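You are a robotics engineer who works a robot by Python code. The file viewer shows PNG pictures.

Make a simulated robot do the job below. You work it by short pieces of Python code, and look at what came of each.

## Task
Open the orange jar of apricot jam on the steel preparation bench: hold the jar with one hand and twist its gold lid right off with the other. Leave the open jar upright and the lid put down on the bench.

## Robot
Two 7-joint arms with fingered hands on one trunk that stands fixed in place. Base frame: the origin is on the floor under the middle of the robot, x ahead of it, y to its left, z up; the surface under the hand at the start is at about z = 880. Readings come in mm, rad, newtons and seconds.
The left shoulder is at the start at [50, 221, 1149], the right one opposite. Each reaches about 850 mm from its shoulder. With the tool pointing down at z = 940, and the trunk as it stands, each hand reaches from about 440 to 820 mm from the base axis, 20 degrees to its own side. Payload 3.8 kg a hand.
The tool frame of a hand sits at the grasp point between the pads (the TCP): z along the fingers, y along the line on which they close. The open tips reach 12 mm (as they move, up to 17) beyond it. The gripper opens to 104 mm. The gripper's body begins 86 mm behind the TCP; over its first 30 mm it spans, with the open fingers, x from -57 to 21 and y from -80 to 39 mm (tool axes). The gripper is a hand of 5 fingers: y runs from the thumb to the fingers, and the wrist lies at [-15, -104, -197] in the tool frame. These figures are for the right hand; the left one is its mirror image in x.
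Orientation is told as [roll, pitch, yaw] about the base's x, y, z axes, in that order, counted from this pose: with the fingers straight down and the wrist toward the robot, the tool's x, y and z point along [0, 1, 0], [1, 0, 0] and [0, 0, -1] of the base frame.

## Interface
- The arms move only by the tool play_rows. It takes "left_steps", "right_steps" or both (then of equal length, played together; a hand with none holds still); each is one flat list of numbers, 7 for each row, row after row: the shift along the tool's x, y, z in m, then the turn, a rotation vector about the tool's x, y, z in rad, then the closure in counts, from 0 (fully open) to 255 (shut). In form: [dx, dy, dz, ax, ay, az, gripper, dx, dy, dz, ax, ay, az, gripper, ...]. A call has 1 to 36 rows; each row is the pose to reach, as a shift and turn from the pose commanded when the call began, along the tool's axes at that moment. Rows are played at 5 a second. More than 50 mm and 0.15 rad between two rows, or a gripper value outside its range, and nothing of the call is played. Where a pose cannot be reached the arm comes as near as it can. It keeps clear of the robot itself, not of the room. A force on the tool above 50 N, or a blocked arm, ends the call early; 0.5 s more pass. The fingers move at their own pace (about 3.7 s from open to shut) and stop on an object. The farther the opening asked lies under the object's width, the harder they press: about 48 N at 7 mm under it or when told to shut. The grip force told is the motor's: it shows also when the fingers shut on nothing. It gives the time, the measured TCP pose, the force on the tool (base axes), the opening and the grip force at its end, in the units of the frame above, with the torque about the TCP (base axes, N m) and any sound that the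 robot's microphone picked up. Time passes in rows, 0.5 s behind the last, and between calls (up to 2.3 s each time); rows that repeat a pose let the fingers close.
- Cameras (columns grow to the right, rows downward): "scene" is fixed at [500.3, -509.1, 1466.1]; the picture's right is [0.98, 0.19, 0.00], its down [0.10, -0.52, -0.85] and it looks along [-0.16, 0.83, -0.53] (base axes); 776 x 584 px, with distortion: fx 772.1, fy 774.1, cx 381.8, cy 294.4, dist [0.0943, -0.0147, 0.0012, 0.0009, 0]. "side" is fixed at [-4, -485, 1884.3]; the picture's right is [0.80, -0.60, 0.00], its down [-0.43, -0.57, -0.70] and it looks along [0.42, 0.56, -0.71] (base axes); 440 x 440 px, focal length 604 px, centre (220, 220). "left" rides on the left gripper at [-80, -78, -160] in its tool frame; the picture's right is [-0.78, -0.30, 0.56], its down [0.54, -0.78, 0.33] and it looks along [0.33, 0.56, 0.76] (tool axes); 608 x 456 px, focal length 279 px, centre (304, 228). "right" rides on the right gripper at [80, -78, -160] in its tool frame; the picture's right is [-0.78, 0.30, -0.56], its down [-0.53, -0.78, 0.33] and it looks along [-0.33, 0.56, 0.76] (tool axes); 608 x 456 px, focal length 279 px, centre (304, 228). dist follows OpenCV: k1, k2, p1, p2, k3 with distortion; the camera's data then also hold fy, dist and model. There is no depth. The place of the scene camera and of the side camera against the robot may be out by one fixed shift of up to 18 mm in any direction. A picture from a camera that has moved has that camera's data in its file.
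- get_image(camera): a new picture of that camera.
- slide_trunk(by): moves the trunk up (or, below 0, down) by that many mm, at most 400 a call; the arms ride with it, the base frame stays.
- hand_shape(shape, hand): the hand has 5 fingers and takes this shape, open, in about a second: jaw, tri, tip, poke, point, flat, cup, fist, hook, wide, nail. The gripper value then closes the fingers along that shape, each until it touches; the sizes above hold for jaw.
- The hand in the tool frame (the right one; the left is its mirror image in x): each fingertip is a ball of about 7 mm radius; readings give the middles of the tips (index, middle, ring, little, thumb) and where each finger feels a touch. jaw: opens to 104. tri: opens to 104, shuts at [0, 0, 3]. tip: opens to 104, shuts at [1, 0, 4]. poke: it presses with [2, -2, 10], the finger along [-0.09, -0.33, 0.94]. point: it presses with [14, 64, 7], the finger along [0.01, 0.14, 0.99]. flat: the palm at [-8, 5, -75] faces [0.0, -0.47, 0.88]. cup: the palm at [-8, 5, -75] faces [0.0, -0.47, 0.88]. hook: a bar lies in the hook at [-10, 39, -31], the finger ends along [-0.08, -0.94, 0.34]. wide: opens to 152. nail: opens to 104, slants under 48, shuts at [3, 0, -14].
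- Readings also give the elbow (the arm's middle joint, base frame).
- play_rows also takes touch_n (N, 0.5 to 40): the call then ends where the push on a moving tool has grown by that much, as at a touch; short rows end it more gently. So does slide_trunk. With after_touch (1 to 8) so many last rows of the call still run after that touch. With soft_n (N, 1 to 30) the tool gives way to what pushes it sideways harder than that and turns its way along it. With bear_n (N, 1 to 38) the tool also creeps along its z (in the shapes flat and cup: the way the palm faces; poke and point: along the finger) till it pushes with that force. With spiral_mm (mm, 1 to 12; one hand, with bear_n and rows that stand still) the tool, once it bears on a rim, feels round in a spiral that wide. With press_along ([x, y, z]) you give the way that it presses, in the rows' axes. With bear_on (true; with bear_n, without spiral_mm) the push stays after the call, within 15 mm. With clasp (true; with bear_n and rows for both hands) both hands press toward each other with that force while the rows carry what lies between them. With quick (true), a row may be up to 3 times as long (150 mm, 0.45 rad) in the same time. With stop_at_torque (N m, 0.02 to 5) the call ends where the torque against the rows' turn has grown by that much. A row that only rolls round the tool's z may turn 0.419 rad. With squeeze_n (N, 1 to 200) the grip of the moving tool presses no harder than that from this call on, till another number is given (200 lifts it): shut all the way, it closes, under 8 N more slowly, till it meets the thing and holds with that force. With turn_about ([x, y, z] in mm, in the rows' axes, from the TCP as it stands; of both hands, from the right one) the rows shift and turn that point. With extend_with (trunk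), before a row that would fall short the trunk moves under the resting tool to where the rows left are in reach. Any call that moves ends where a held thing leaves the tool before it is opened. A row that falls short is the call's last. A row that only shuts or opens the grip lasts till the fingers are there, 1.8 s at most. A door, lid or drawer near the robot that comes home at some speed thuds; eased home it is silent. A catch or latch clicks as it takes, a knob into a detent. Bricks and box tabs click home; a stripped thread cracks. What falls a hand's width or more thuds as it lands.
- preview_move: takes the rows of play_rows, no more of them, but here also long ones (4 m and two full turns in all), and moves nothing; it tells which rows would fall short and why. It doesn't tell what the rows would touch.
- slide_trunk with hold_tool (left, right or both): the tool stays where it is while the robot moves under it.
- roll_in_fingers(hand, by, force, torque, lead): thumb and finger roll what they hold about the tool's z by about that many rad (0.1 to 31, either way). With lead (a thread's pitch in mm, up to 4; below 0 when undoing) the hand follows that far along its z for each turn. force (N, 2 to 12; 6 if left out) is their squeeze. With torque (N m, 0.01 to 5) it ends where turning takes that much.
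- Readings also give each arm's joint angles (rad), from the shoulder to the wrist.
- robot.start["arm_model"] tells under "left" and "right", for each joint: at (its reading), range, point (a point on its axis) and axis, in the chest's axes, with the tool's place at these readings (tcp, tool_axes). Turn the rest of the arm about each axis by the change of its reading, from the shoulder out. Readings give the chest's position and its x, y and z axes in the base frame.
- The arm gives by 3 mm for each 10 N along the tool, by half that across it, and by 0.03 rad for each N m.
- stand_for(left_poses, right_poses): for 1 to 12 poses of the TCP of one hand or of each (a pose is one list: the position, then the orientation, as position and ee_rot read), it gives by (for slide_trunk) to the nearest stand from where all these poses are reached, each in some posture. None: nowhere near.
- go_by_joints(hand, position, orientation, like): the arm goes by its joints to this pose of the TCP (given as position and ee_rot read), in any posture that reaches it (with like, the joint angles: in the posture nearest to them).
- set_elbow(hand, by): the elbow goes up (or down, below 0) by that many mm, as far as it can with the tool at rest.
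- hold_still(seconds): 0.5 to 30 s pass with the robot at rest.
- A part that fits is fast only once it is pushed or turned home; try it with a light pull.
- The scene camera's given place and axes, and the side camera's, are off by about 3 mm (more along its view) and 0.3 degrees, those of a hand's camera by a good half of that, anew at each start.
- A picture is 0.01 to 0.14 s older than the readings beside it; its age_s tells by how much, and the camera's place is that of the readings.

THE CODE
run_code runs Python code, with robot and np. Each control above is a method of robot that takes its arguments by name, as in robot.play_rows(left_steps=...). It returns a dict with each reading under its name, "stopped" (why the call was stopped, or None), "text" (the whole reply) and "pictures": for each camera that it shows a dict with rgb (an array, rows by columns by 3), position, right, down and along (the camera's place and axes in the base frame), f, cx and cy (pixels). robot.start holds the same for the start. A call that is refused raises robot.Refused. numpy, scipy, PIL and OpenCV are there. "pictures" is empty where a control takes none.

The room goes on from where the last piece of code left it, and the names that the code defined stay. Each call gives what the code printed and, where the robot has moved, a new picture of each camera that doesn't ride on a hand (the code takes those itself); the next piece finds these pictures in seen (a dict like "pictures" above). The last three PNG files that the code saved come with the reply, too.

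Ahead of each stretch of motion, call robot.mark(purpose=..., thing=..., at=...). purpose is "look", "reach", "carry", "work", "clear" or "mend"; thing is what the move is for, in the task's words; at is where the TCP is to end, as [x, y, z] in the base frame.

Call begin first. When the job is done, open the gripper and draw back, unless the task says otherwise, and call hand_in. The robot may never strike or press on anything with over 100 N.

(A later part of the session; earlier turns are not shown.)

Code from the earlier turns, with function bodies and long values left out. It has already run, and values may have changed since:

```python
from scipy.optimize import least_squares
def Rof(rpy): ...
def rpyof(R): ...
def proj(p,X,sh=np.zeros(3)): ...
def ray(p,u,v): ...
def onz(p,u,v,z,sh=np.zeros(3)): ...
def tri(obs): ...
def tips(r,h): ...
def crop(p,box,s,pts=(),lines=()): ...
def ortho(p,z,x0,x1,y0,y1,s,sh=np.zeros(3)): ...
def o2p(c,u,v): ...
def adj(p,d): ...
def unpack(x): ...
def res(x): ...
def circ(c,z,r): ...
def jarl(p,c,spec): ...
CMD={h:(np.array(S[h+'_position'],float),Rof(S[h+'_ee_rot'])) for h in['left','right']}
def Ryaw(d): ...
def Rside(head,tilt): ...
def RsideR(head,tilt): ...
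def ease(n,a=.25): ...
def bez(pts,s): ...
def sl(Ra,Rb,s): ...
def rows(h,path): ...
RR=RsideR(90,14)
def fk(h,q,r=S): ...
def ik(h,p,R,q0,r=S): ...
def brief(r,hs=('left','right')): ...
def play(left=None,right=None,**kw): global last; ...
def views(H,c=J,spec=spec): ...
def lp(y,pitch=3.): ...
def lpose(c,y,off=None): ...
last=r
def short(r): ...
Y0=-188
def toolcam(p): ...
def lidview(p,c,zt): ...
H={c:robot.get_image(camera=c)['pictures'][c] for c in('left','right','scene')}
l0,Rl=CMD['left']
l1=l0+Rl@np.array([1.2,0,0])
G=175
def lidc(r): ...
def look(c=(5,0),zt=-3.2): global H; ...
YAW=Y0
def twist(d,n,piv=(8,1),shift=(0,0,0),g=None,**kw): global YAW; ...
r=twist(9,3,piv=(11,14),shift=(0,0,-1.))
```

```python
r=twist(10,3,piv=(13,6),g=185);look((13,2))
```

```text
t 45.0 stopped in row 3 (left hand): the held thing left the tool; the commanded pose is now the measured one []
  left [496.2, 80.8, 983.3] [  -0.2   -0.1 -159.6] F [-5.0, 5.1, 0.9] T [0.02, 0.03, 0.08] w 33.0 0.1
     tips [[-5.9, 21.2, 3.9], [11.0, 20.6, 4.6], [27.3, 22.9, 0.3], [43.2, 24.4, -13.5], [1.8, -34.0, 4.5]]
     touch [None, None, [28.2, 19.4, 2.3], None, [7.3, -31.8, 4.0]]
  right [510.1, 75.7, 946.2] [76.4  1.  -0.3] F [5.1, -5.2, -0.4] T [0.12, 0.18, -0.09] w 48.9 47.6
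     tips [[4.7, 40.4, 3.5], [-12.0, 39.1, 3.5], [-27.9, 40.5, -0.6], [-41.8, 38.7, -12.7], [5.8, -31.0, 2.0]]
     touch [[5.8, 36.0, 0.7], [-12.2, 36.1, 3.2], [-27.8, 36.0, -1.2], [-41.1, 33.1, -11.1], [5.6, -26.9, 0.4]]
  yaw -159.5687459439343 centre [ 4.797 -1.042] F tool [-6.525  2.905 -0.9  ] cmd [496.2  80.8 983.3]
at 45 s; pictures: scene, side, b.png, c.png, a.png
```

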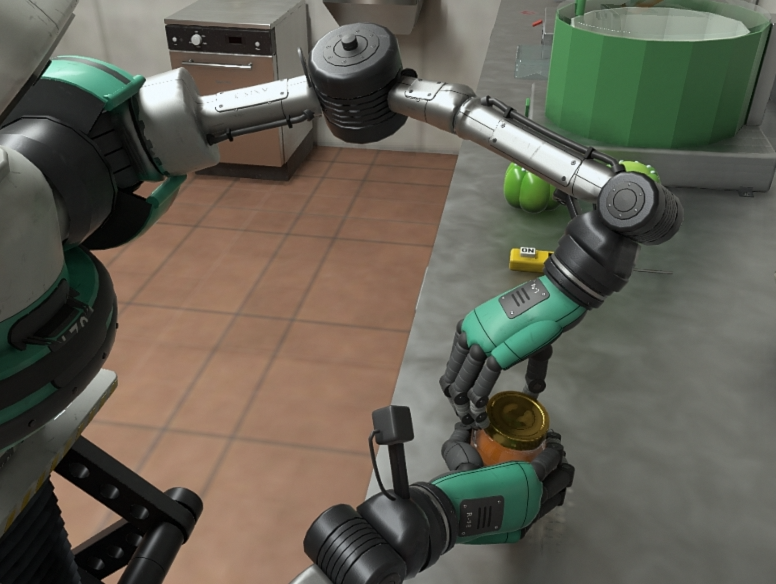

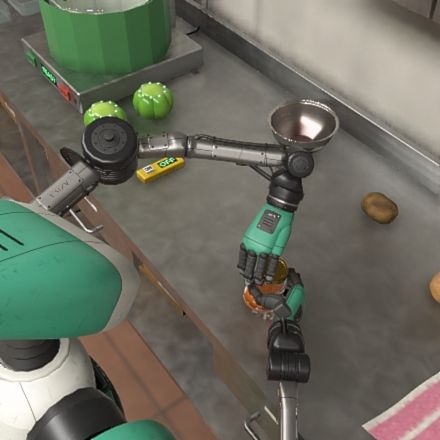

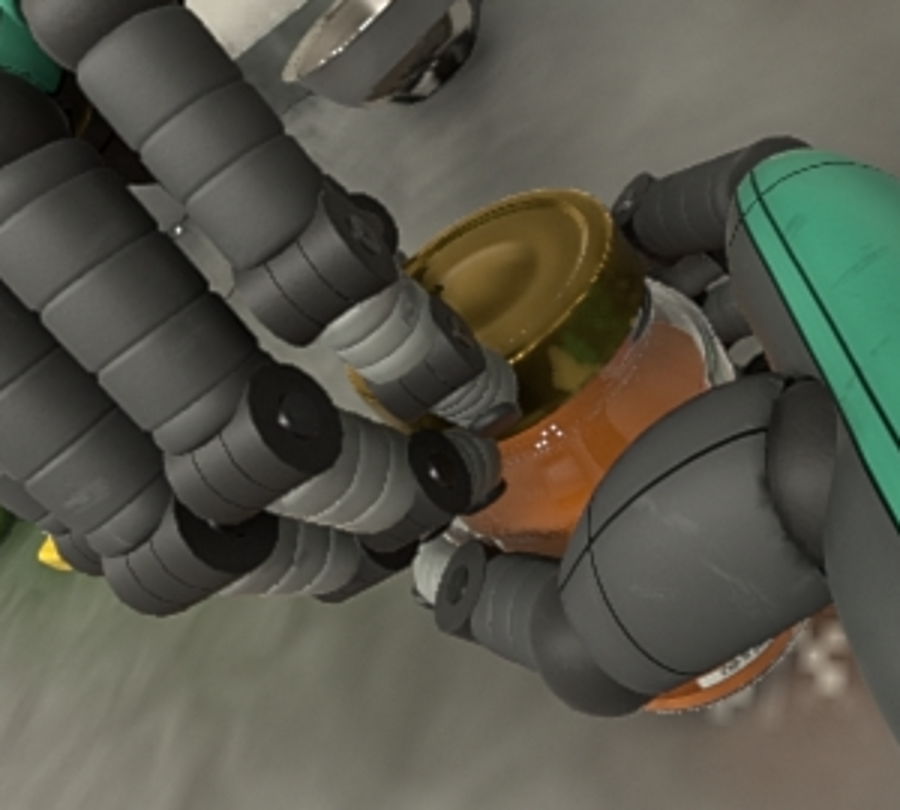

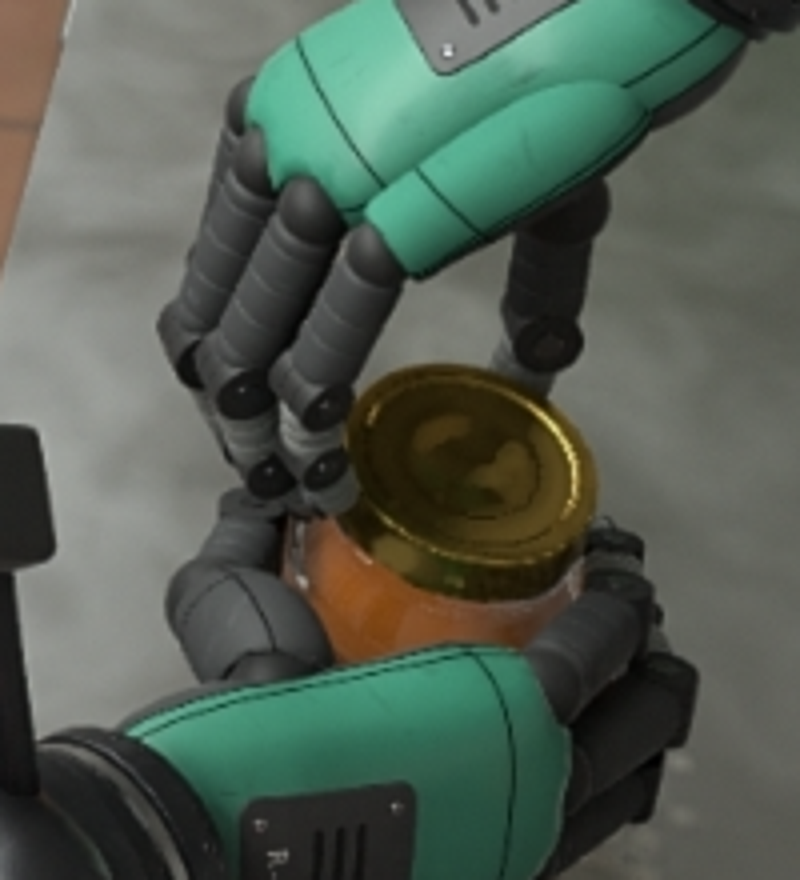

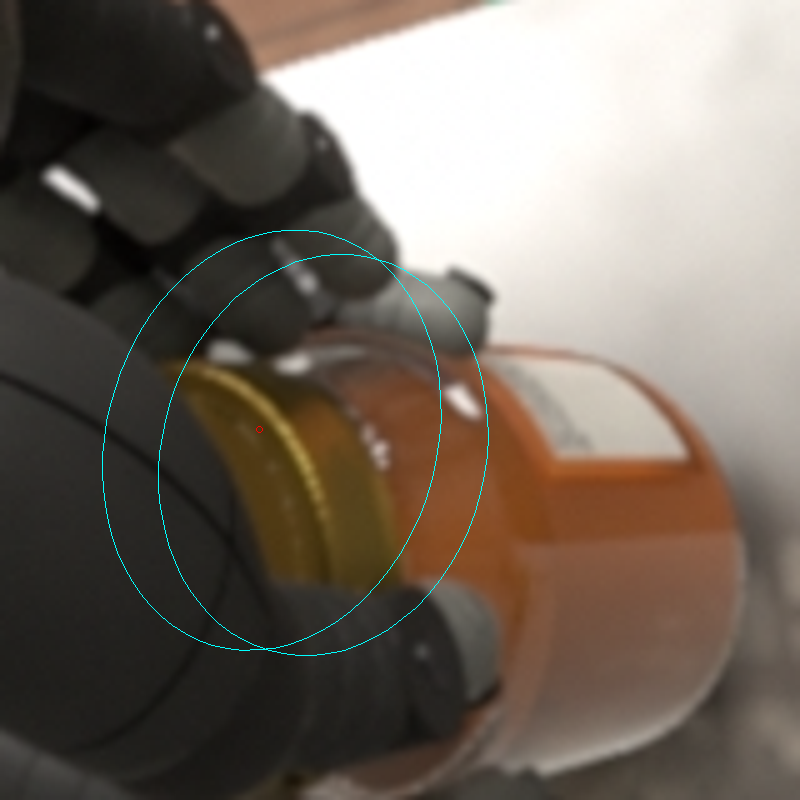

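```python
l0,Rl0=CMD['left']
r0=np.array(last['right_position']);CMD['right']=(r0,Rof(last['right_ee_rot']))
l1=np.array([504,77,1012.]);r1=np.array([505.,75,939])
gl=[165,147,129,111,93,75,57,40,25,10]+[0]*4
ss=np.r_[np.zeros(4),ease(10)]
pl=[(bez([l0,l0+[5,-3,22],l1],s),sl(Rl0,Ryaw(Y0),s),g) for s,g in zip(ss,gl)]
gs=[155,148,140,132,124,116,108,100,92,82,70,58,50,50]
sr=np.r_[np.zeros(9),ease(5)]
pr=[(r0+(r1-r0)*s,sl(CMD['right'][1],RR,s),g) for s,g in zip(sr,gs)]
robot.mark(purpose='mend',thing='orange jar of apricot jam',at=[505,75,939])
r=play(pl,pr);print(r['stopped'])
r=robot.hand_shape(shape='tri',hand='left');last=r;short(r)
H={c:robot.get_image(camera=c)['pictures'][c] for c in('left','right','scene')};views(H,c=np.array([505,76.]))
```

```text
None
t 50.5 None []
  left [504.8, 77.2, 1010.2] [  0.    0.  172.2] F [0.4, 0.0, -0.7] T [0.02, -0.01, 0.01] w 101.9 0.0
     tips [[-8.2, 58.4, 2.3], [9.1, 59.0, 4.5], [24.3, -7.6, -50.9], [36.8, -8.5, -55.4], [0.2, -58.6, 2.6]]
     touch None
  right [501.8, 77.3, 937.7] [75.9 -0.1  0.3] F [-0.1, 0.0, 0.3] T [0.02, 0.02, 0.02] w 83.7 0.1
     tips [[6.9, 49.1, 4.2], [-10.8, 48.1, 4.2], [-27.4, 49.8, 0.1], [-42.7, 49.8, -14.6], [0.4, -50.5, 3.5]]
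     touch [[7.7, 42.5, -14.6], None, None, None, None]
at 51 s; pictures: scene, side, a.png, b.png, c.png
```

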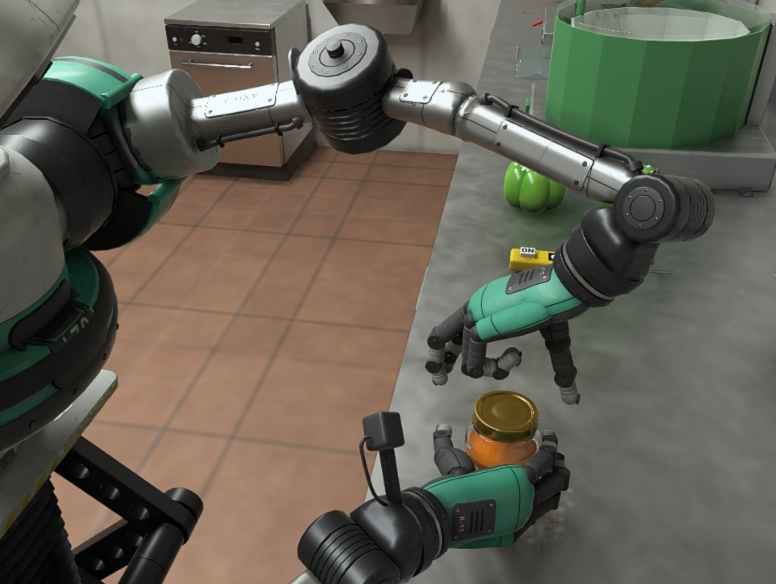

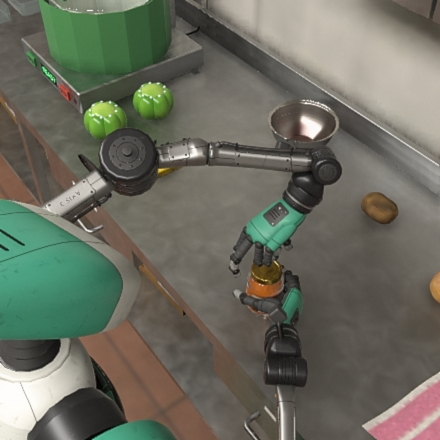

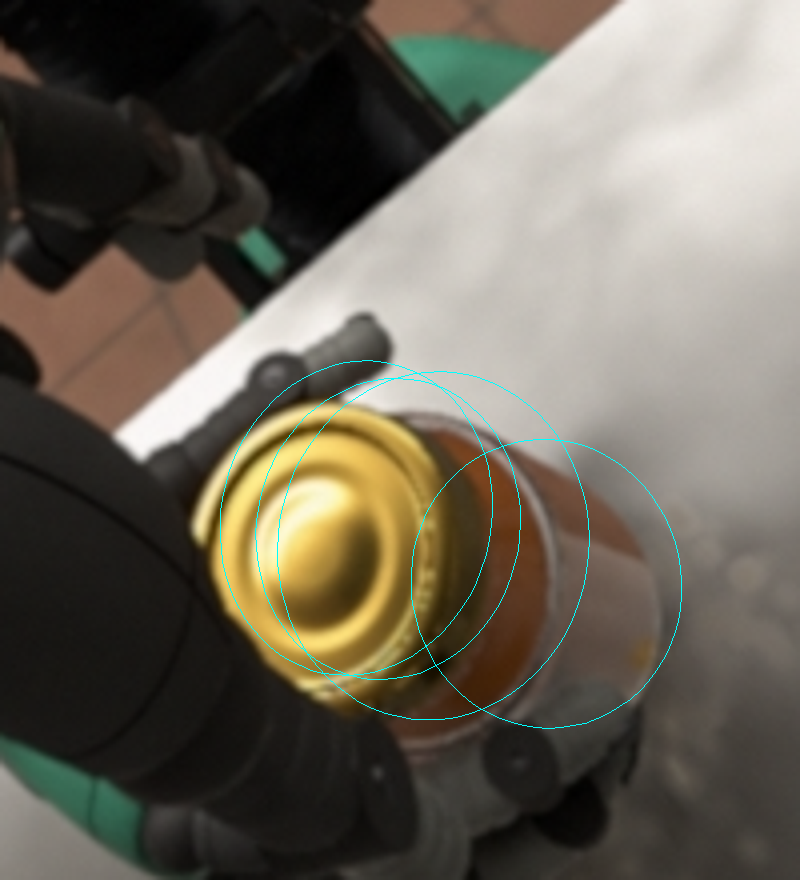

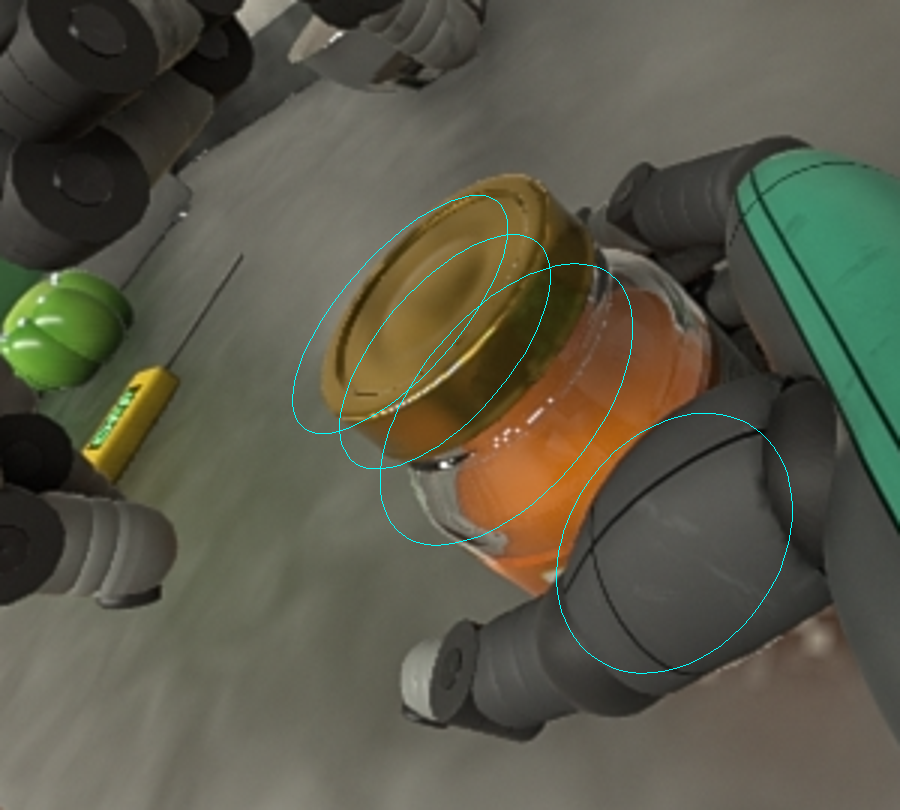

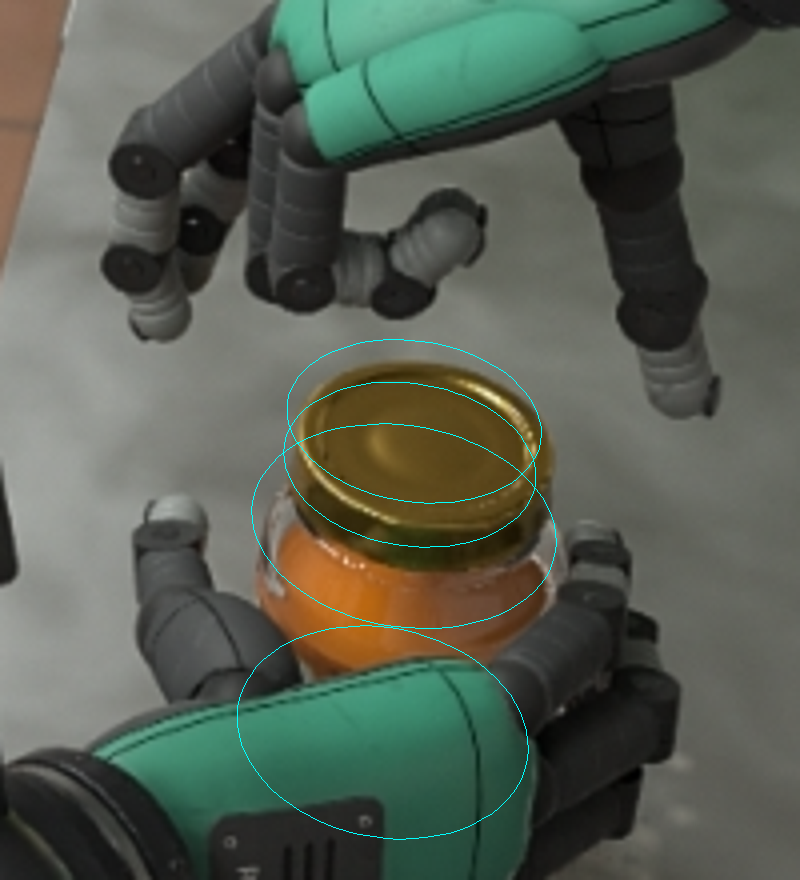

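```python
views(H,c=np.array([508.2,68.]))
```

```text
at 51 s; pictures: a.png, b.png, c.png
```

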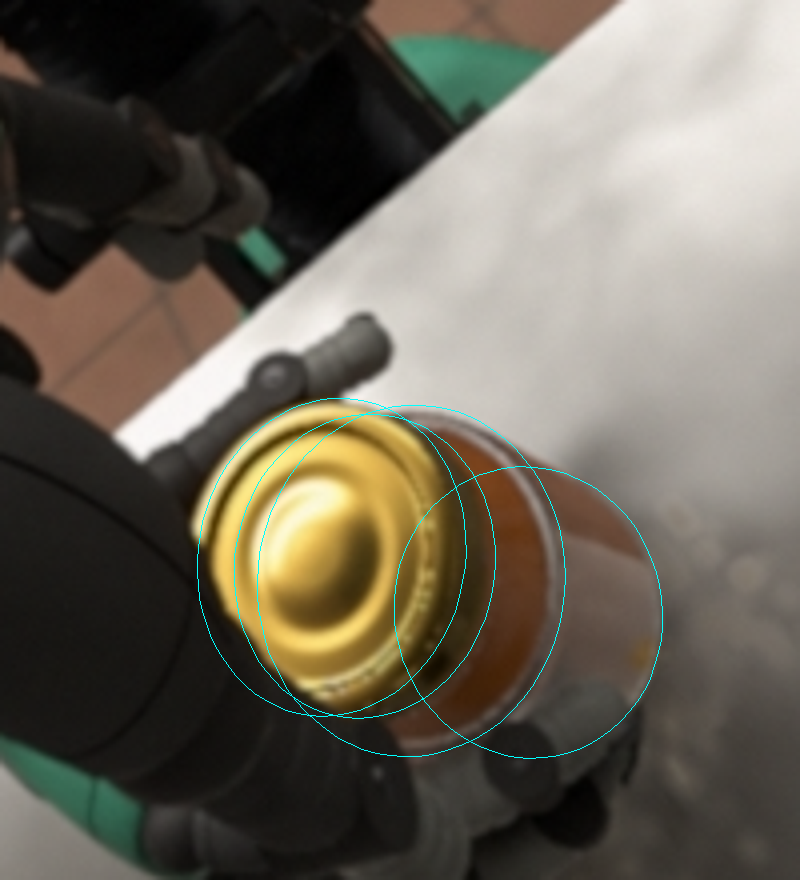

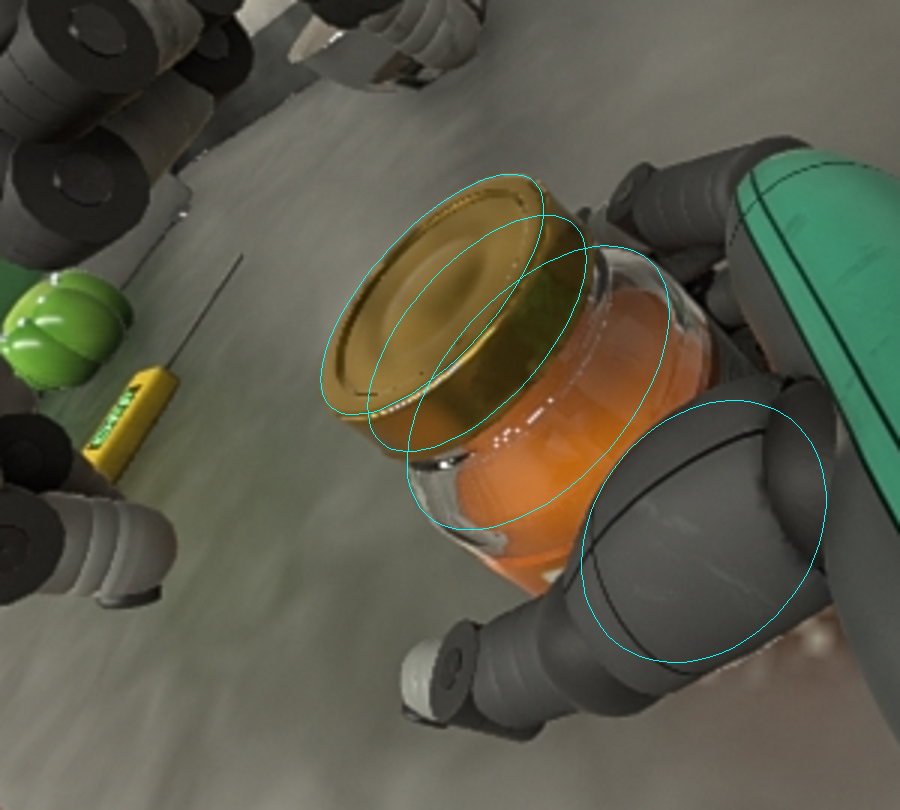

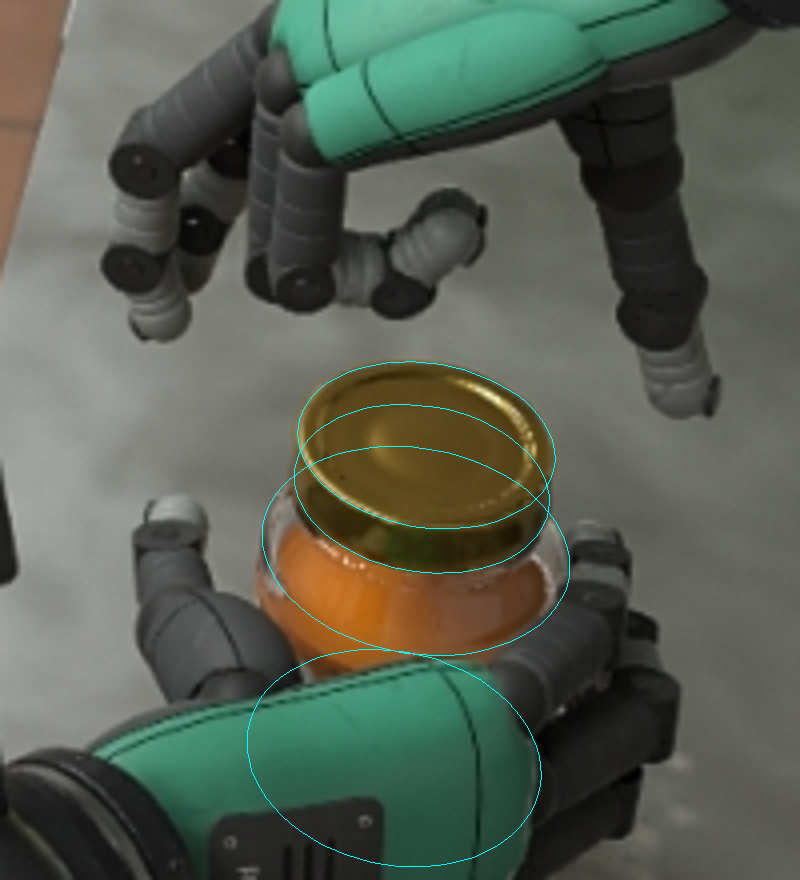

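```python
r0=CMD['right'][0];r1=r0+[5.3,-11.5,2]
l0=CMD['left'][0];l1=np.array([507.3,67.2,984.3])
gs=[50,52,56,64,78,94,110,126,142,158,170,170]
sr=np.r_[ease(4),np.ones(8)]
pr=[(r0+(r1-r0)*s,RR,g) for s,g in zip(sr,gs)]
pl=[(bez([l0,l1+[0,0,14],l1],s),Ryaw(Y0),96*s) for s in ease(12)]
robot.mark(purpose='reach',thing='orange jar of apricot jam',at=[508,66,940])
r=play(pl,pr);short(r);YAW=Y0;look((0,.5))
```

```text
t 54.2 None []
  left [508.2, 66.0, 985.0] [  0.    0.  172.2] F [-0.8, -0.2, -0.5] T [-0.01, -0.02, 0.04] w 66.4 0.1
     tips [[-9.3, 40.0, 4.1], [8.4, 40.2, 3.0], [24.8, -7.4, -55.6], [37.2, -8.1, -62.1], [0.0, -40.9, 3.3]]
     touch None
  right [507.9, 65.8, 940.2] [75.7 -0.2  0.5] F [-0.3, 0.7, 1.0] T [-0.08, -0.1, 0.0] w 52.4 47.8
     tips [[5.0, 39.0, 4.0], [-12.2, 39.9, 3.9], [-28.3, 40.9, 0.8], [-43.6, 35.9, -11.3], [0.4, -36.1, 3.4]]
     touch [[5.1, 36.0, 0.4], [-12.2, 37.1, 2.5], [-28.0, 36.4, 0.8], [-42.3, 32.1, -10.2], [-0.9, -32.9, -2.3]]
at 54 s; pictures: scene, side, b.png, c.png, a.png
```

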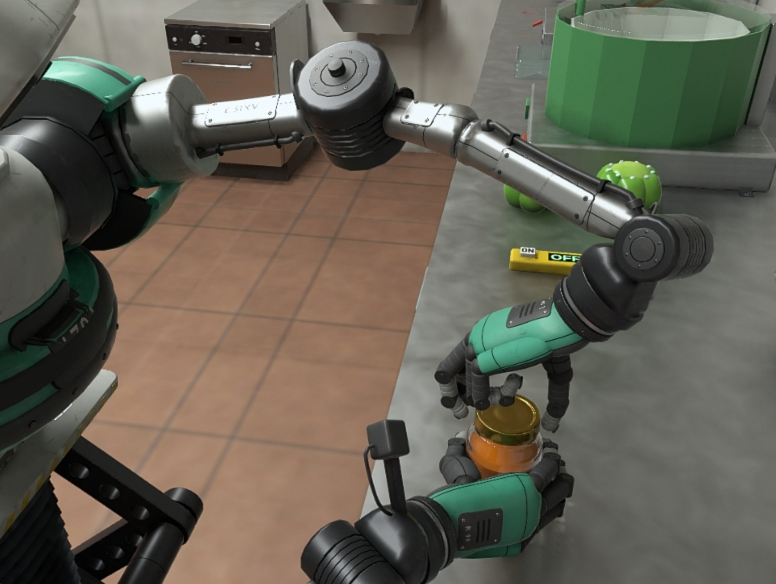

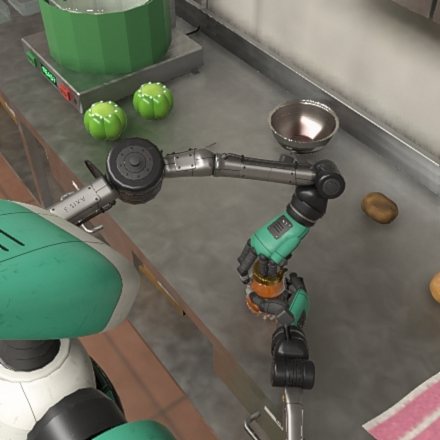

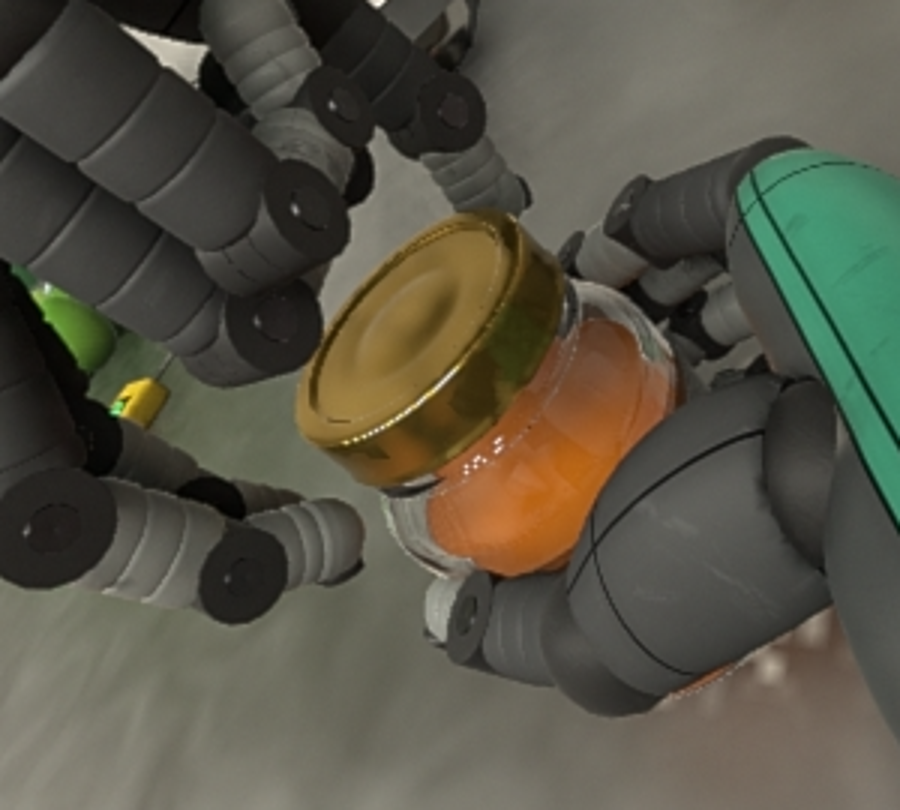

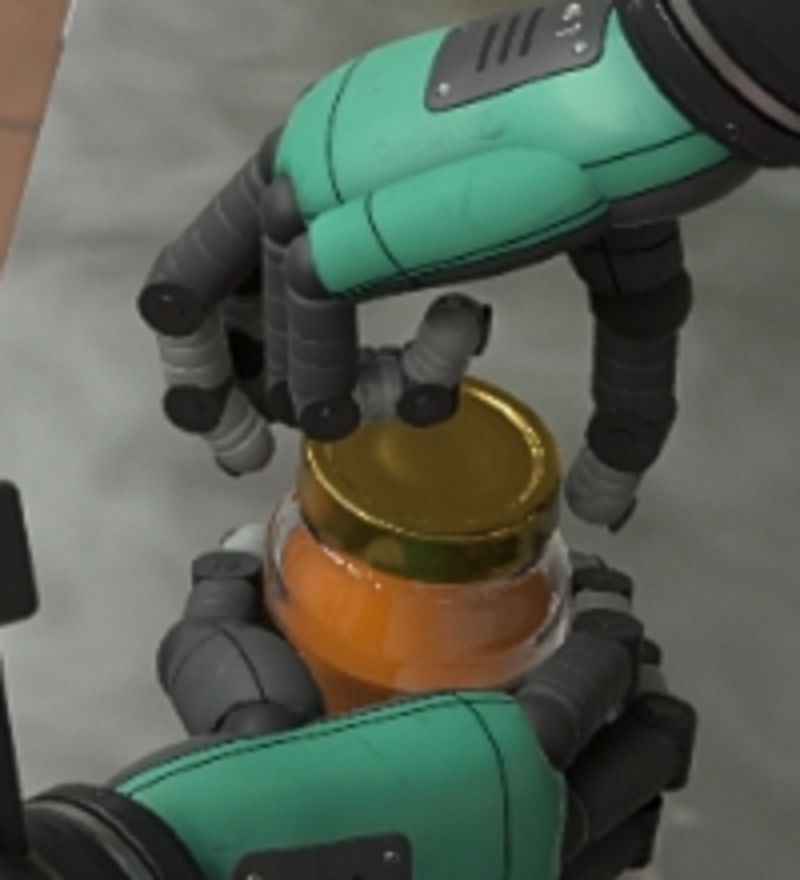

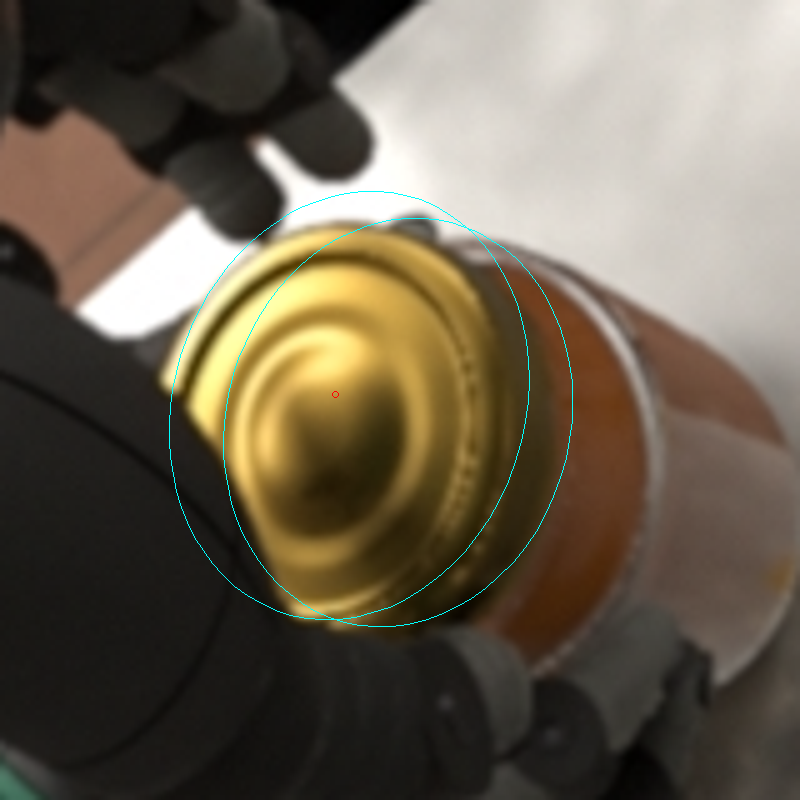

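```python
l0,Rl=CMD['left']
l1=l0+Rl@np.array([5.0,-1.7,0])
G=200
robot.mark(purpose='reach',thing='gold lid',at=[round(float(v)) for v in l1])
r=play([((l0+l1)/2,Rl,98),(l1,Rl,102)]+[(l1,Rl,g) for g in(110,126,145,164,183,G,G)]+[(l1-[0,0,d],Rl,G) for d in(2,4)]);short(r)
print(lidc(r));look((0,.5))
```

```text
t 57.2 None []
  left [509.2, 59.9, 982.4] [ -0.1   0.3 172. ] F [-0.6, -2.1, 6.0] T [-0.05, -0.16, 0.09] w 39.3 48.0
     tips [[-9.1, 33.5, 4.4], [8.9, 31.9, 4.3], [25.0, -3.8, -65.6], [37.3, -4.5, -69.6], [-0.3, -33.9, 3.0]]
     touch [[-10.4, 29.1, 4.1], [8.4, 28.4, 4.2], None, None, [-1.0, -30.2, 2.2]]
  right [508.2, 66.0, 940.3] [75.6 -0.2  0.2] F [-0.7, 3.2, 0.5] T [-0.11, -0.03, -0.09] w 52.1 48.1
     tips [[6.3, 38.1, 3.7], [-12.2, 39.9, 3.9], [-28.3, 40.9, 0.8], [-42.9, 36.5, -11.9], [-0.7, -36.9, 2.6]]
     touch [[5.1, 36.2, 1.3], [-12.6, 36.2, 3.6], [-28.0, 36.1, 1.9], [-42.7, 32.5, -10.9], [-1.1, -35.0, -2.4]]
[-2.537  0.015]
at 57 s; pictures: scene, side, b.png, c.png, a.png
```

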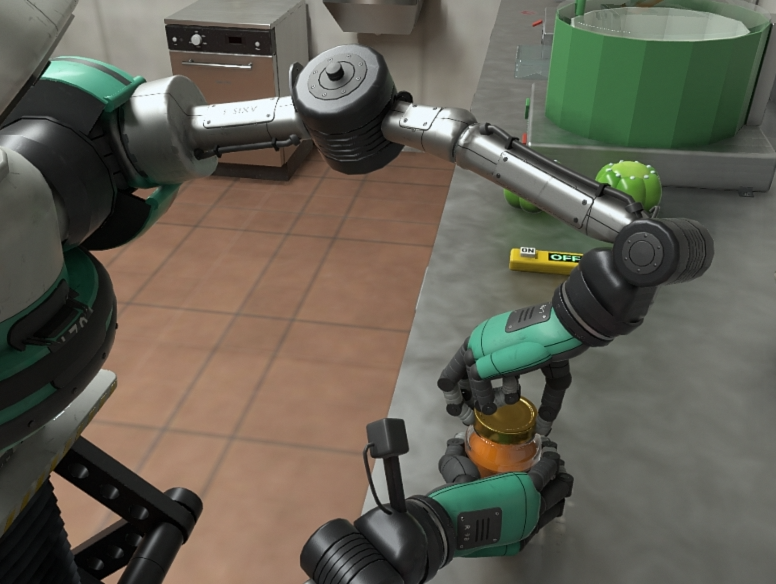

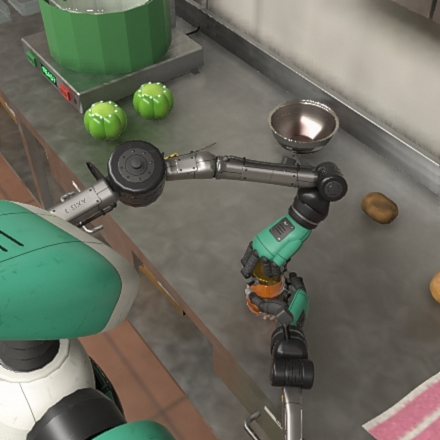

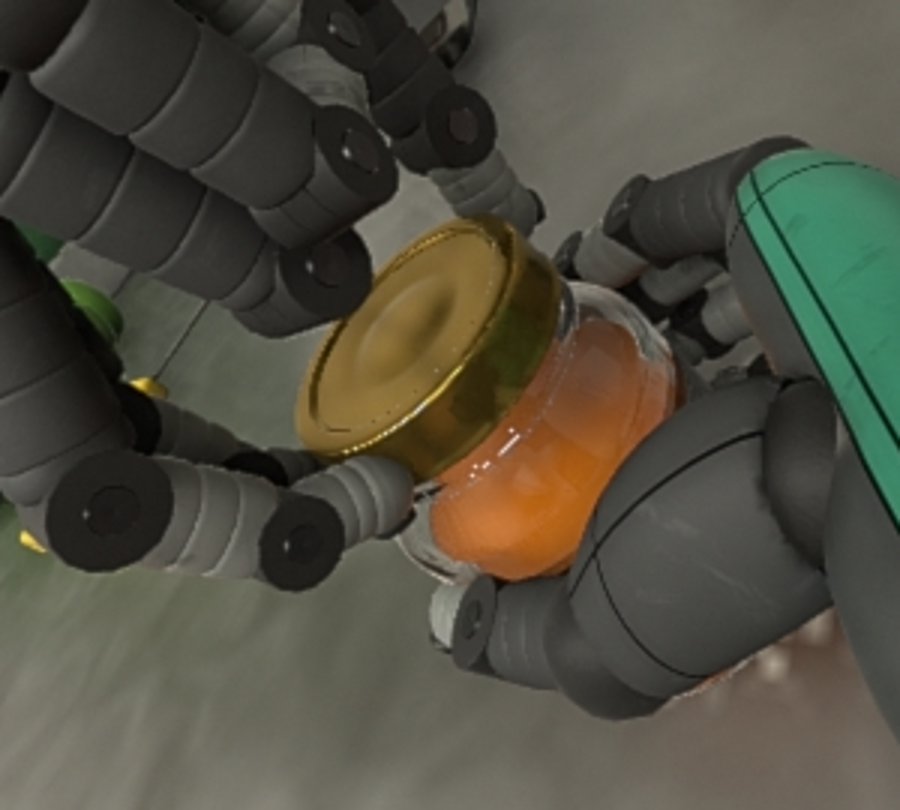

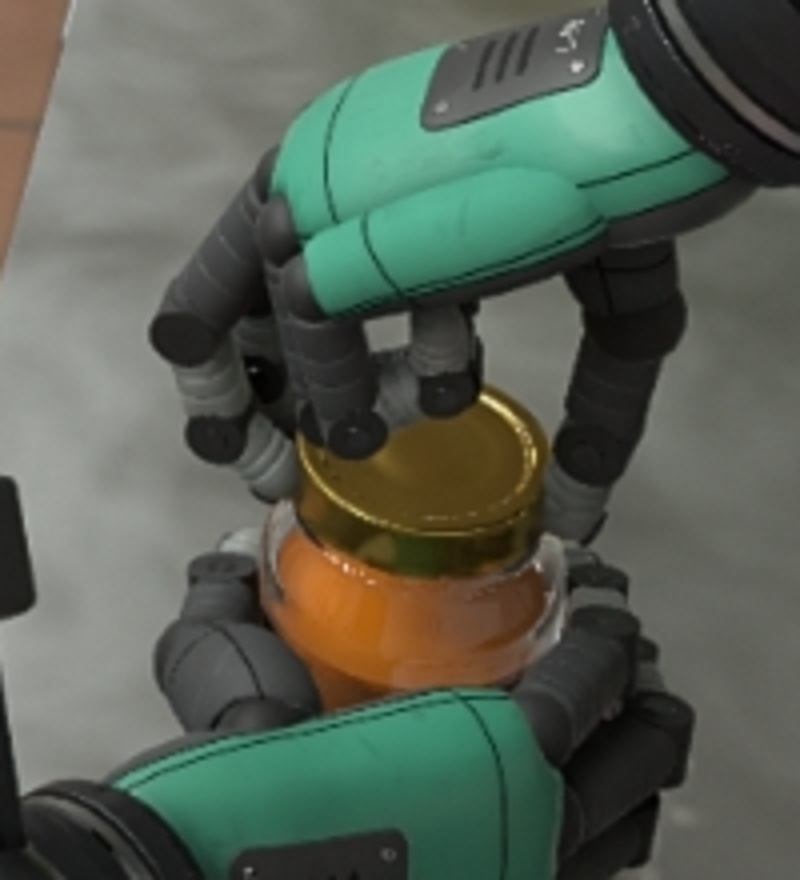

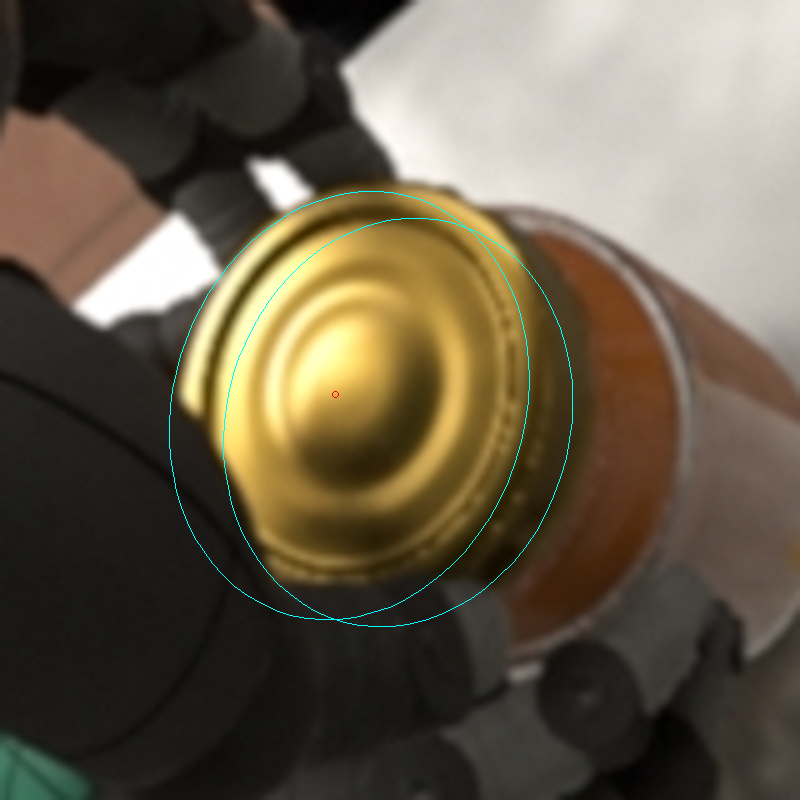

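```python
def angles(r,c=None):
    c=lidc(r) if c is None else np.array(c);R=Ryaw(YAW);F=R.T@r['left_contact_force'];T=-r['left_wrist_torque'][2]*1000-(c[0]*F[1]-c[1]*F[0])
    t=np.array(r['left_fingertips'])[:,:2]-c;th=t[4]/np.linalg.norm(t[4])*30;fi=(t[0]+t[1])/2*30/34.3
    N=r['left_grasp_force']
    # thumb force on lid (-f,N), fingers (f-Fx,-N); torque about -z
    f=(T+th[0]*N-fi[0]*N+fi[1]*F[0])/(fi[1]-th[1])
    a=np.degrees(np.arctan2(f,N)-np.arctan2(th[0],-th[1]));b=np.degrees(np.arctan2(f-F[0],N)+np.arctan2(fi[0],fi[1]))
    print('  T %.0f f %.1f friction angles thumb %.1f fingers %.1f'%(T,f,a,b));return T,a,b
angles(last)
robot.mark(purpose='work',thing='gold lid',at=[508,64,984])
r=twist(11,3,piv=(-2,21),shift=(0,0,-1.5));angles(r);look((0,.5))
```

```text
T -89 f -0.6 friction angles thumb -4.5 fingers 1.0
t 58.3 None []
  left [507.9, 63.0, 982.3] [   0.5   -0.1 -177.7] F [-1.6, -2.0, 9.7] T [0.0, -0.08, -0.38] w 38.1 48.3
     tips [[-9.9, 31.3, 4.7], [7.5, 32.8, 4.4], [25.0, -3.8, -65.6], [37.3, -4.5, -69.6], [8.3, -33.8, 3.2]]
     touch [[-8.8, 27.9, 4.0], [7.4, 29.6, 4.0], None, None, [6.1, -29.7, 3.1]]
  right [508.1, 65.6, 940.4] [75.6 -0.2  0.6] F [2.2, 2.5, 0.8] T [-0.09, -0.05, 0.36] w 52.1 48.1
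     tips [[6.3, 38.1, 3.7], [-12.2, 39.9, 3.9], [-28.3, 40.9, 0.8], [-42.9, 36.5, -11.9], [-0.7, -36.9, 2.6]]
     touch [[5.6, 36.0, 1.0], [-12.0, 36.0, 2.2], [-26.9, 36.3, 0.9], [-42.9, 31.5, -10.8], [-1.1, -33.8, -2.5]]
  yaw -177 centre [ 1.856 -0.344] F tool [ 1.914  1.702 -9.7  ] cmd [508.846  66.017 978.8  ]
  T 376 f 14.4 friction angles thumb 5.7 fingers 9.1
at 58 s; pictures: scene, side, b.png, c.png, a.png
```

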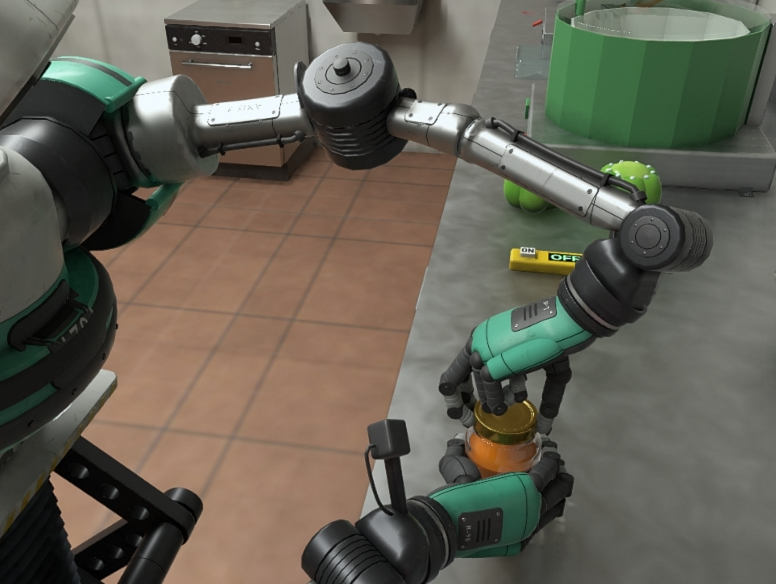

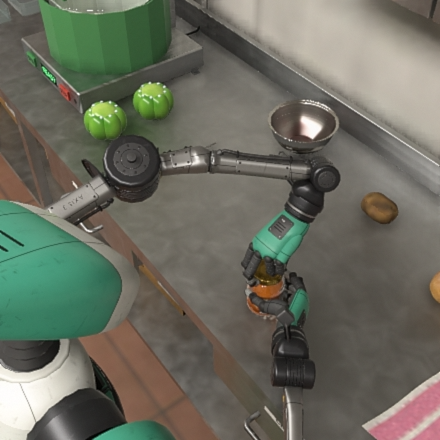

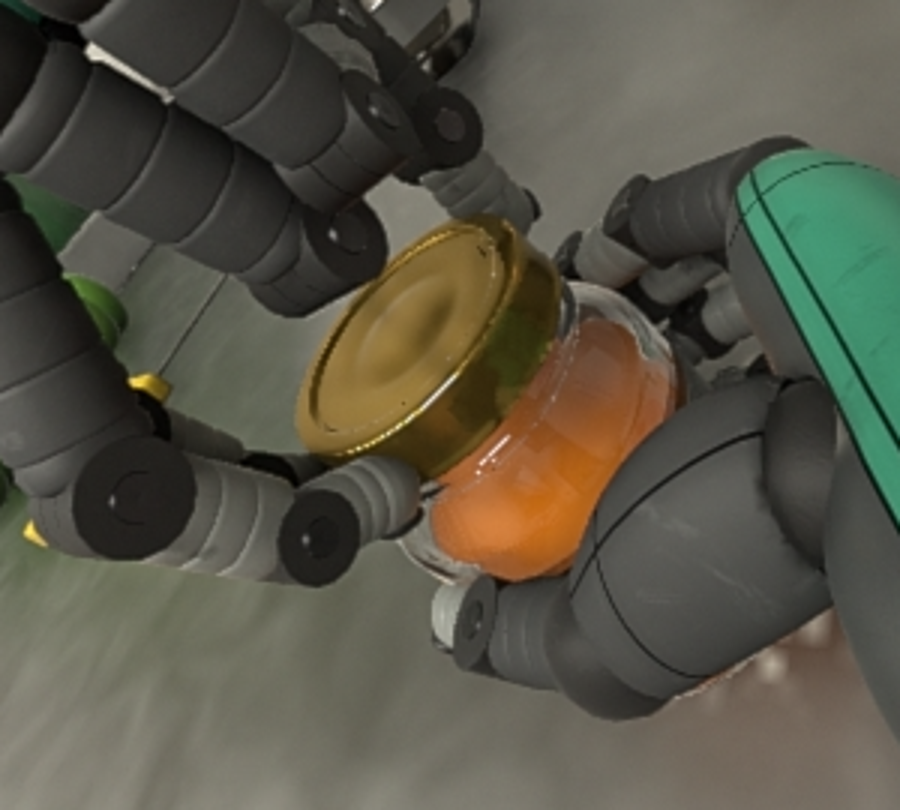

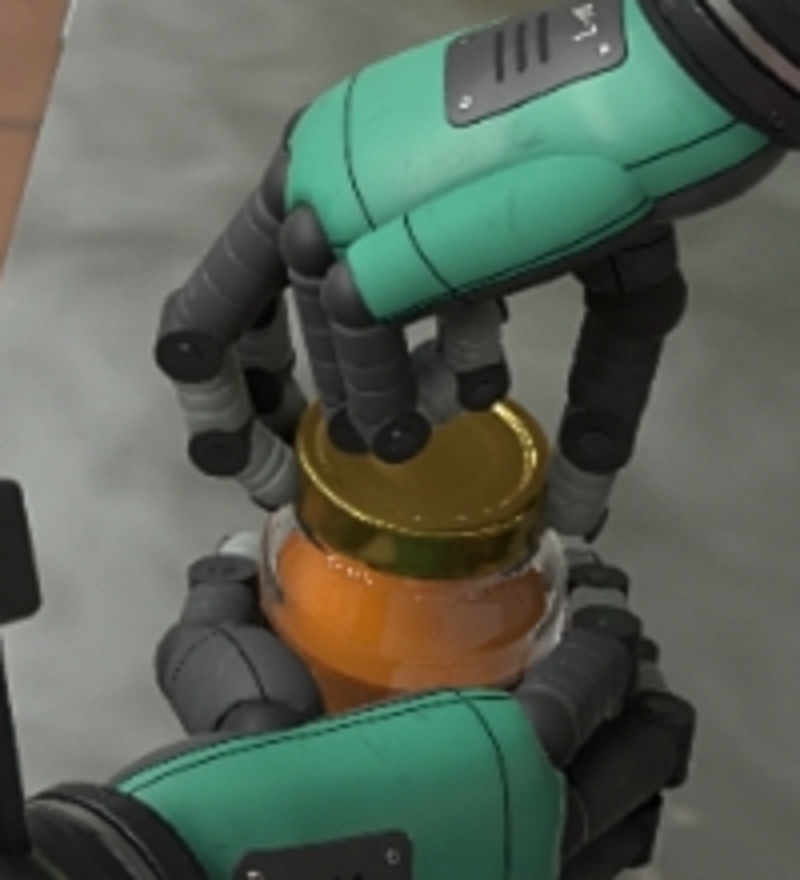

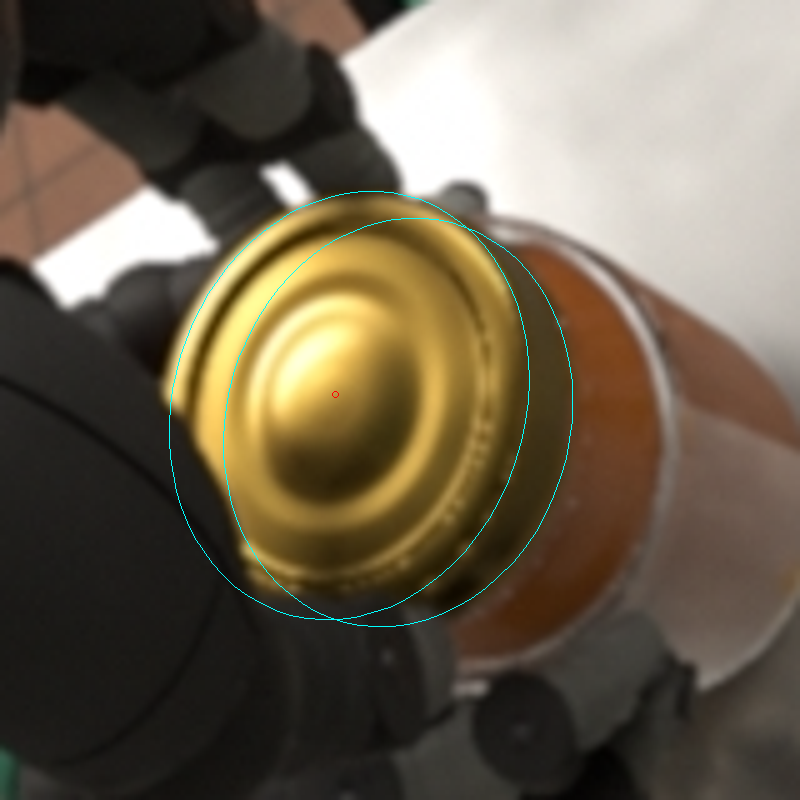

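```python
G=215
r=twist(12,3,piv=(1,21));angles(r);look((4,0))
```

```text
t 59.3 None []
  left [506.1, 67.8, 982.0] [   0.3   -0.1 -166.6] F [-3.0, -3.0, 6.3] T [-0.04, 0.15, -0.67] w 37.5 48.3
     tips [[-10.0, 29.4, 3.3], [7.7, 33.1, 3.5], [25.0, -3.8, -65.6], [37.3, -4.5, -69.6], [0.7, -34.9, 2.4]]
     touch [[-7.7, 27.0, 3.7], [7.7, 28.8, 4.5], None, None, [1.2, -30.0, 3.0]]
  right [506.7, 66.7, 940.0] [75.6 -0.1  1.6] F [2.9, 3.9, -1.1] T [-0.06, 0.04, 0.67] w 51.3 48.0
     tips [[6.3, 38.1, 3.7], [-11.1, 39.9, 3.4], [-27.7, 41.1, 0.2], [-42.9, 37.7, -12.5], [-1.8, -37.2, 2.3]]
     touch [[5.9, 36.3, -0.7], [-11.4, 35.8, 3.0], [-27.1, 36.7, 1.3], [-42.2, 34.4, -10.2], [-1.6, -32.9, -1.0]]
  yaw -165 centre [ 5.088 -0.811] F tool [ 2.121  3.674 -6.3  ] cmd [507.953  70.32  978.8  ]
  T 650 f 13.6 friction angles thumb 23.1 fingers 2.4
at 59 s; pictures: scene, side, b.png, c.png, a.png
```

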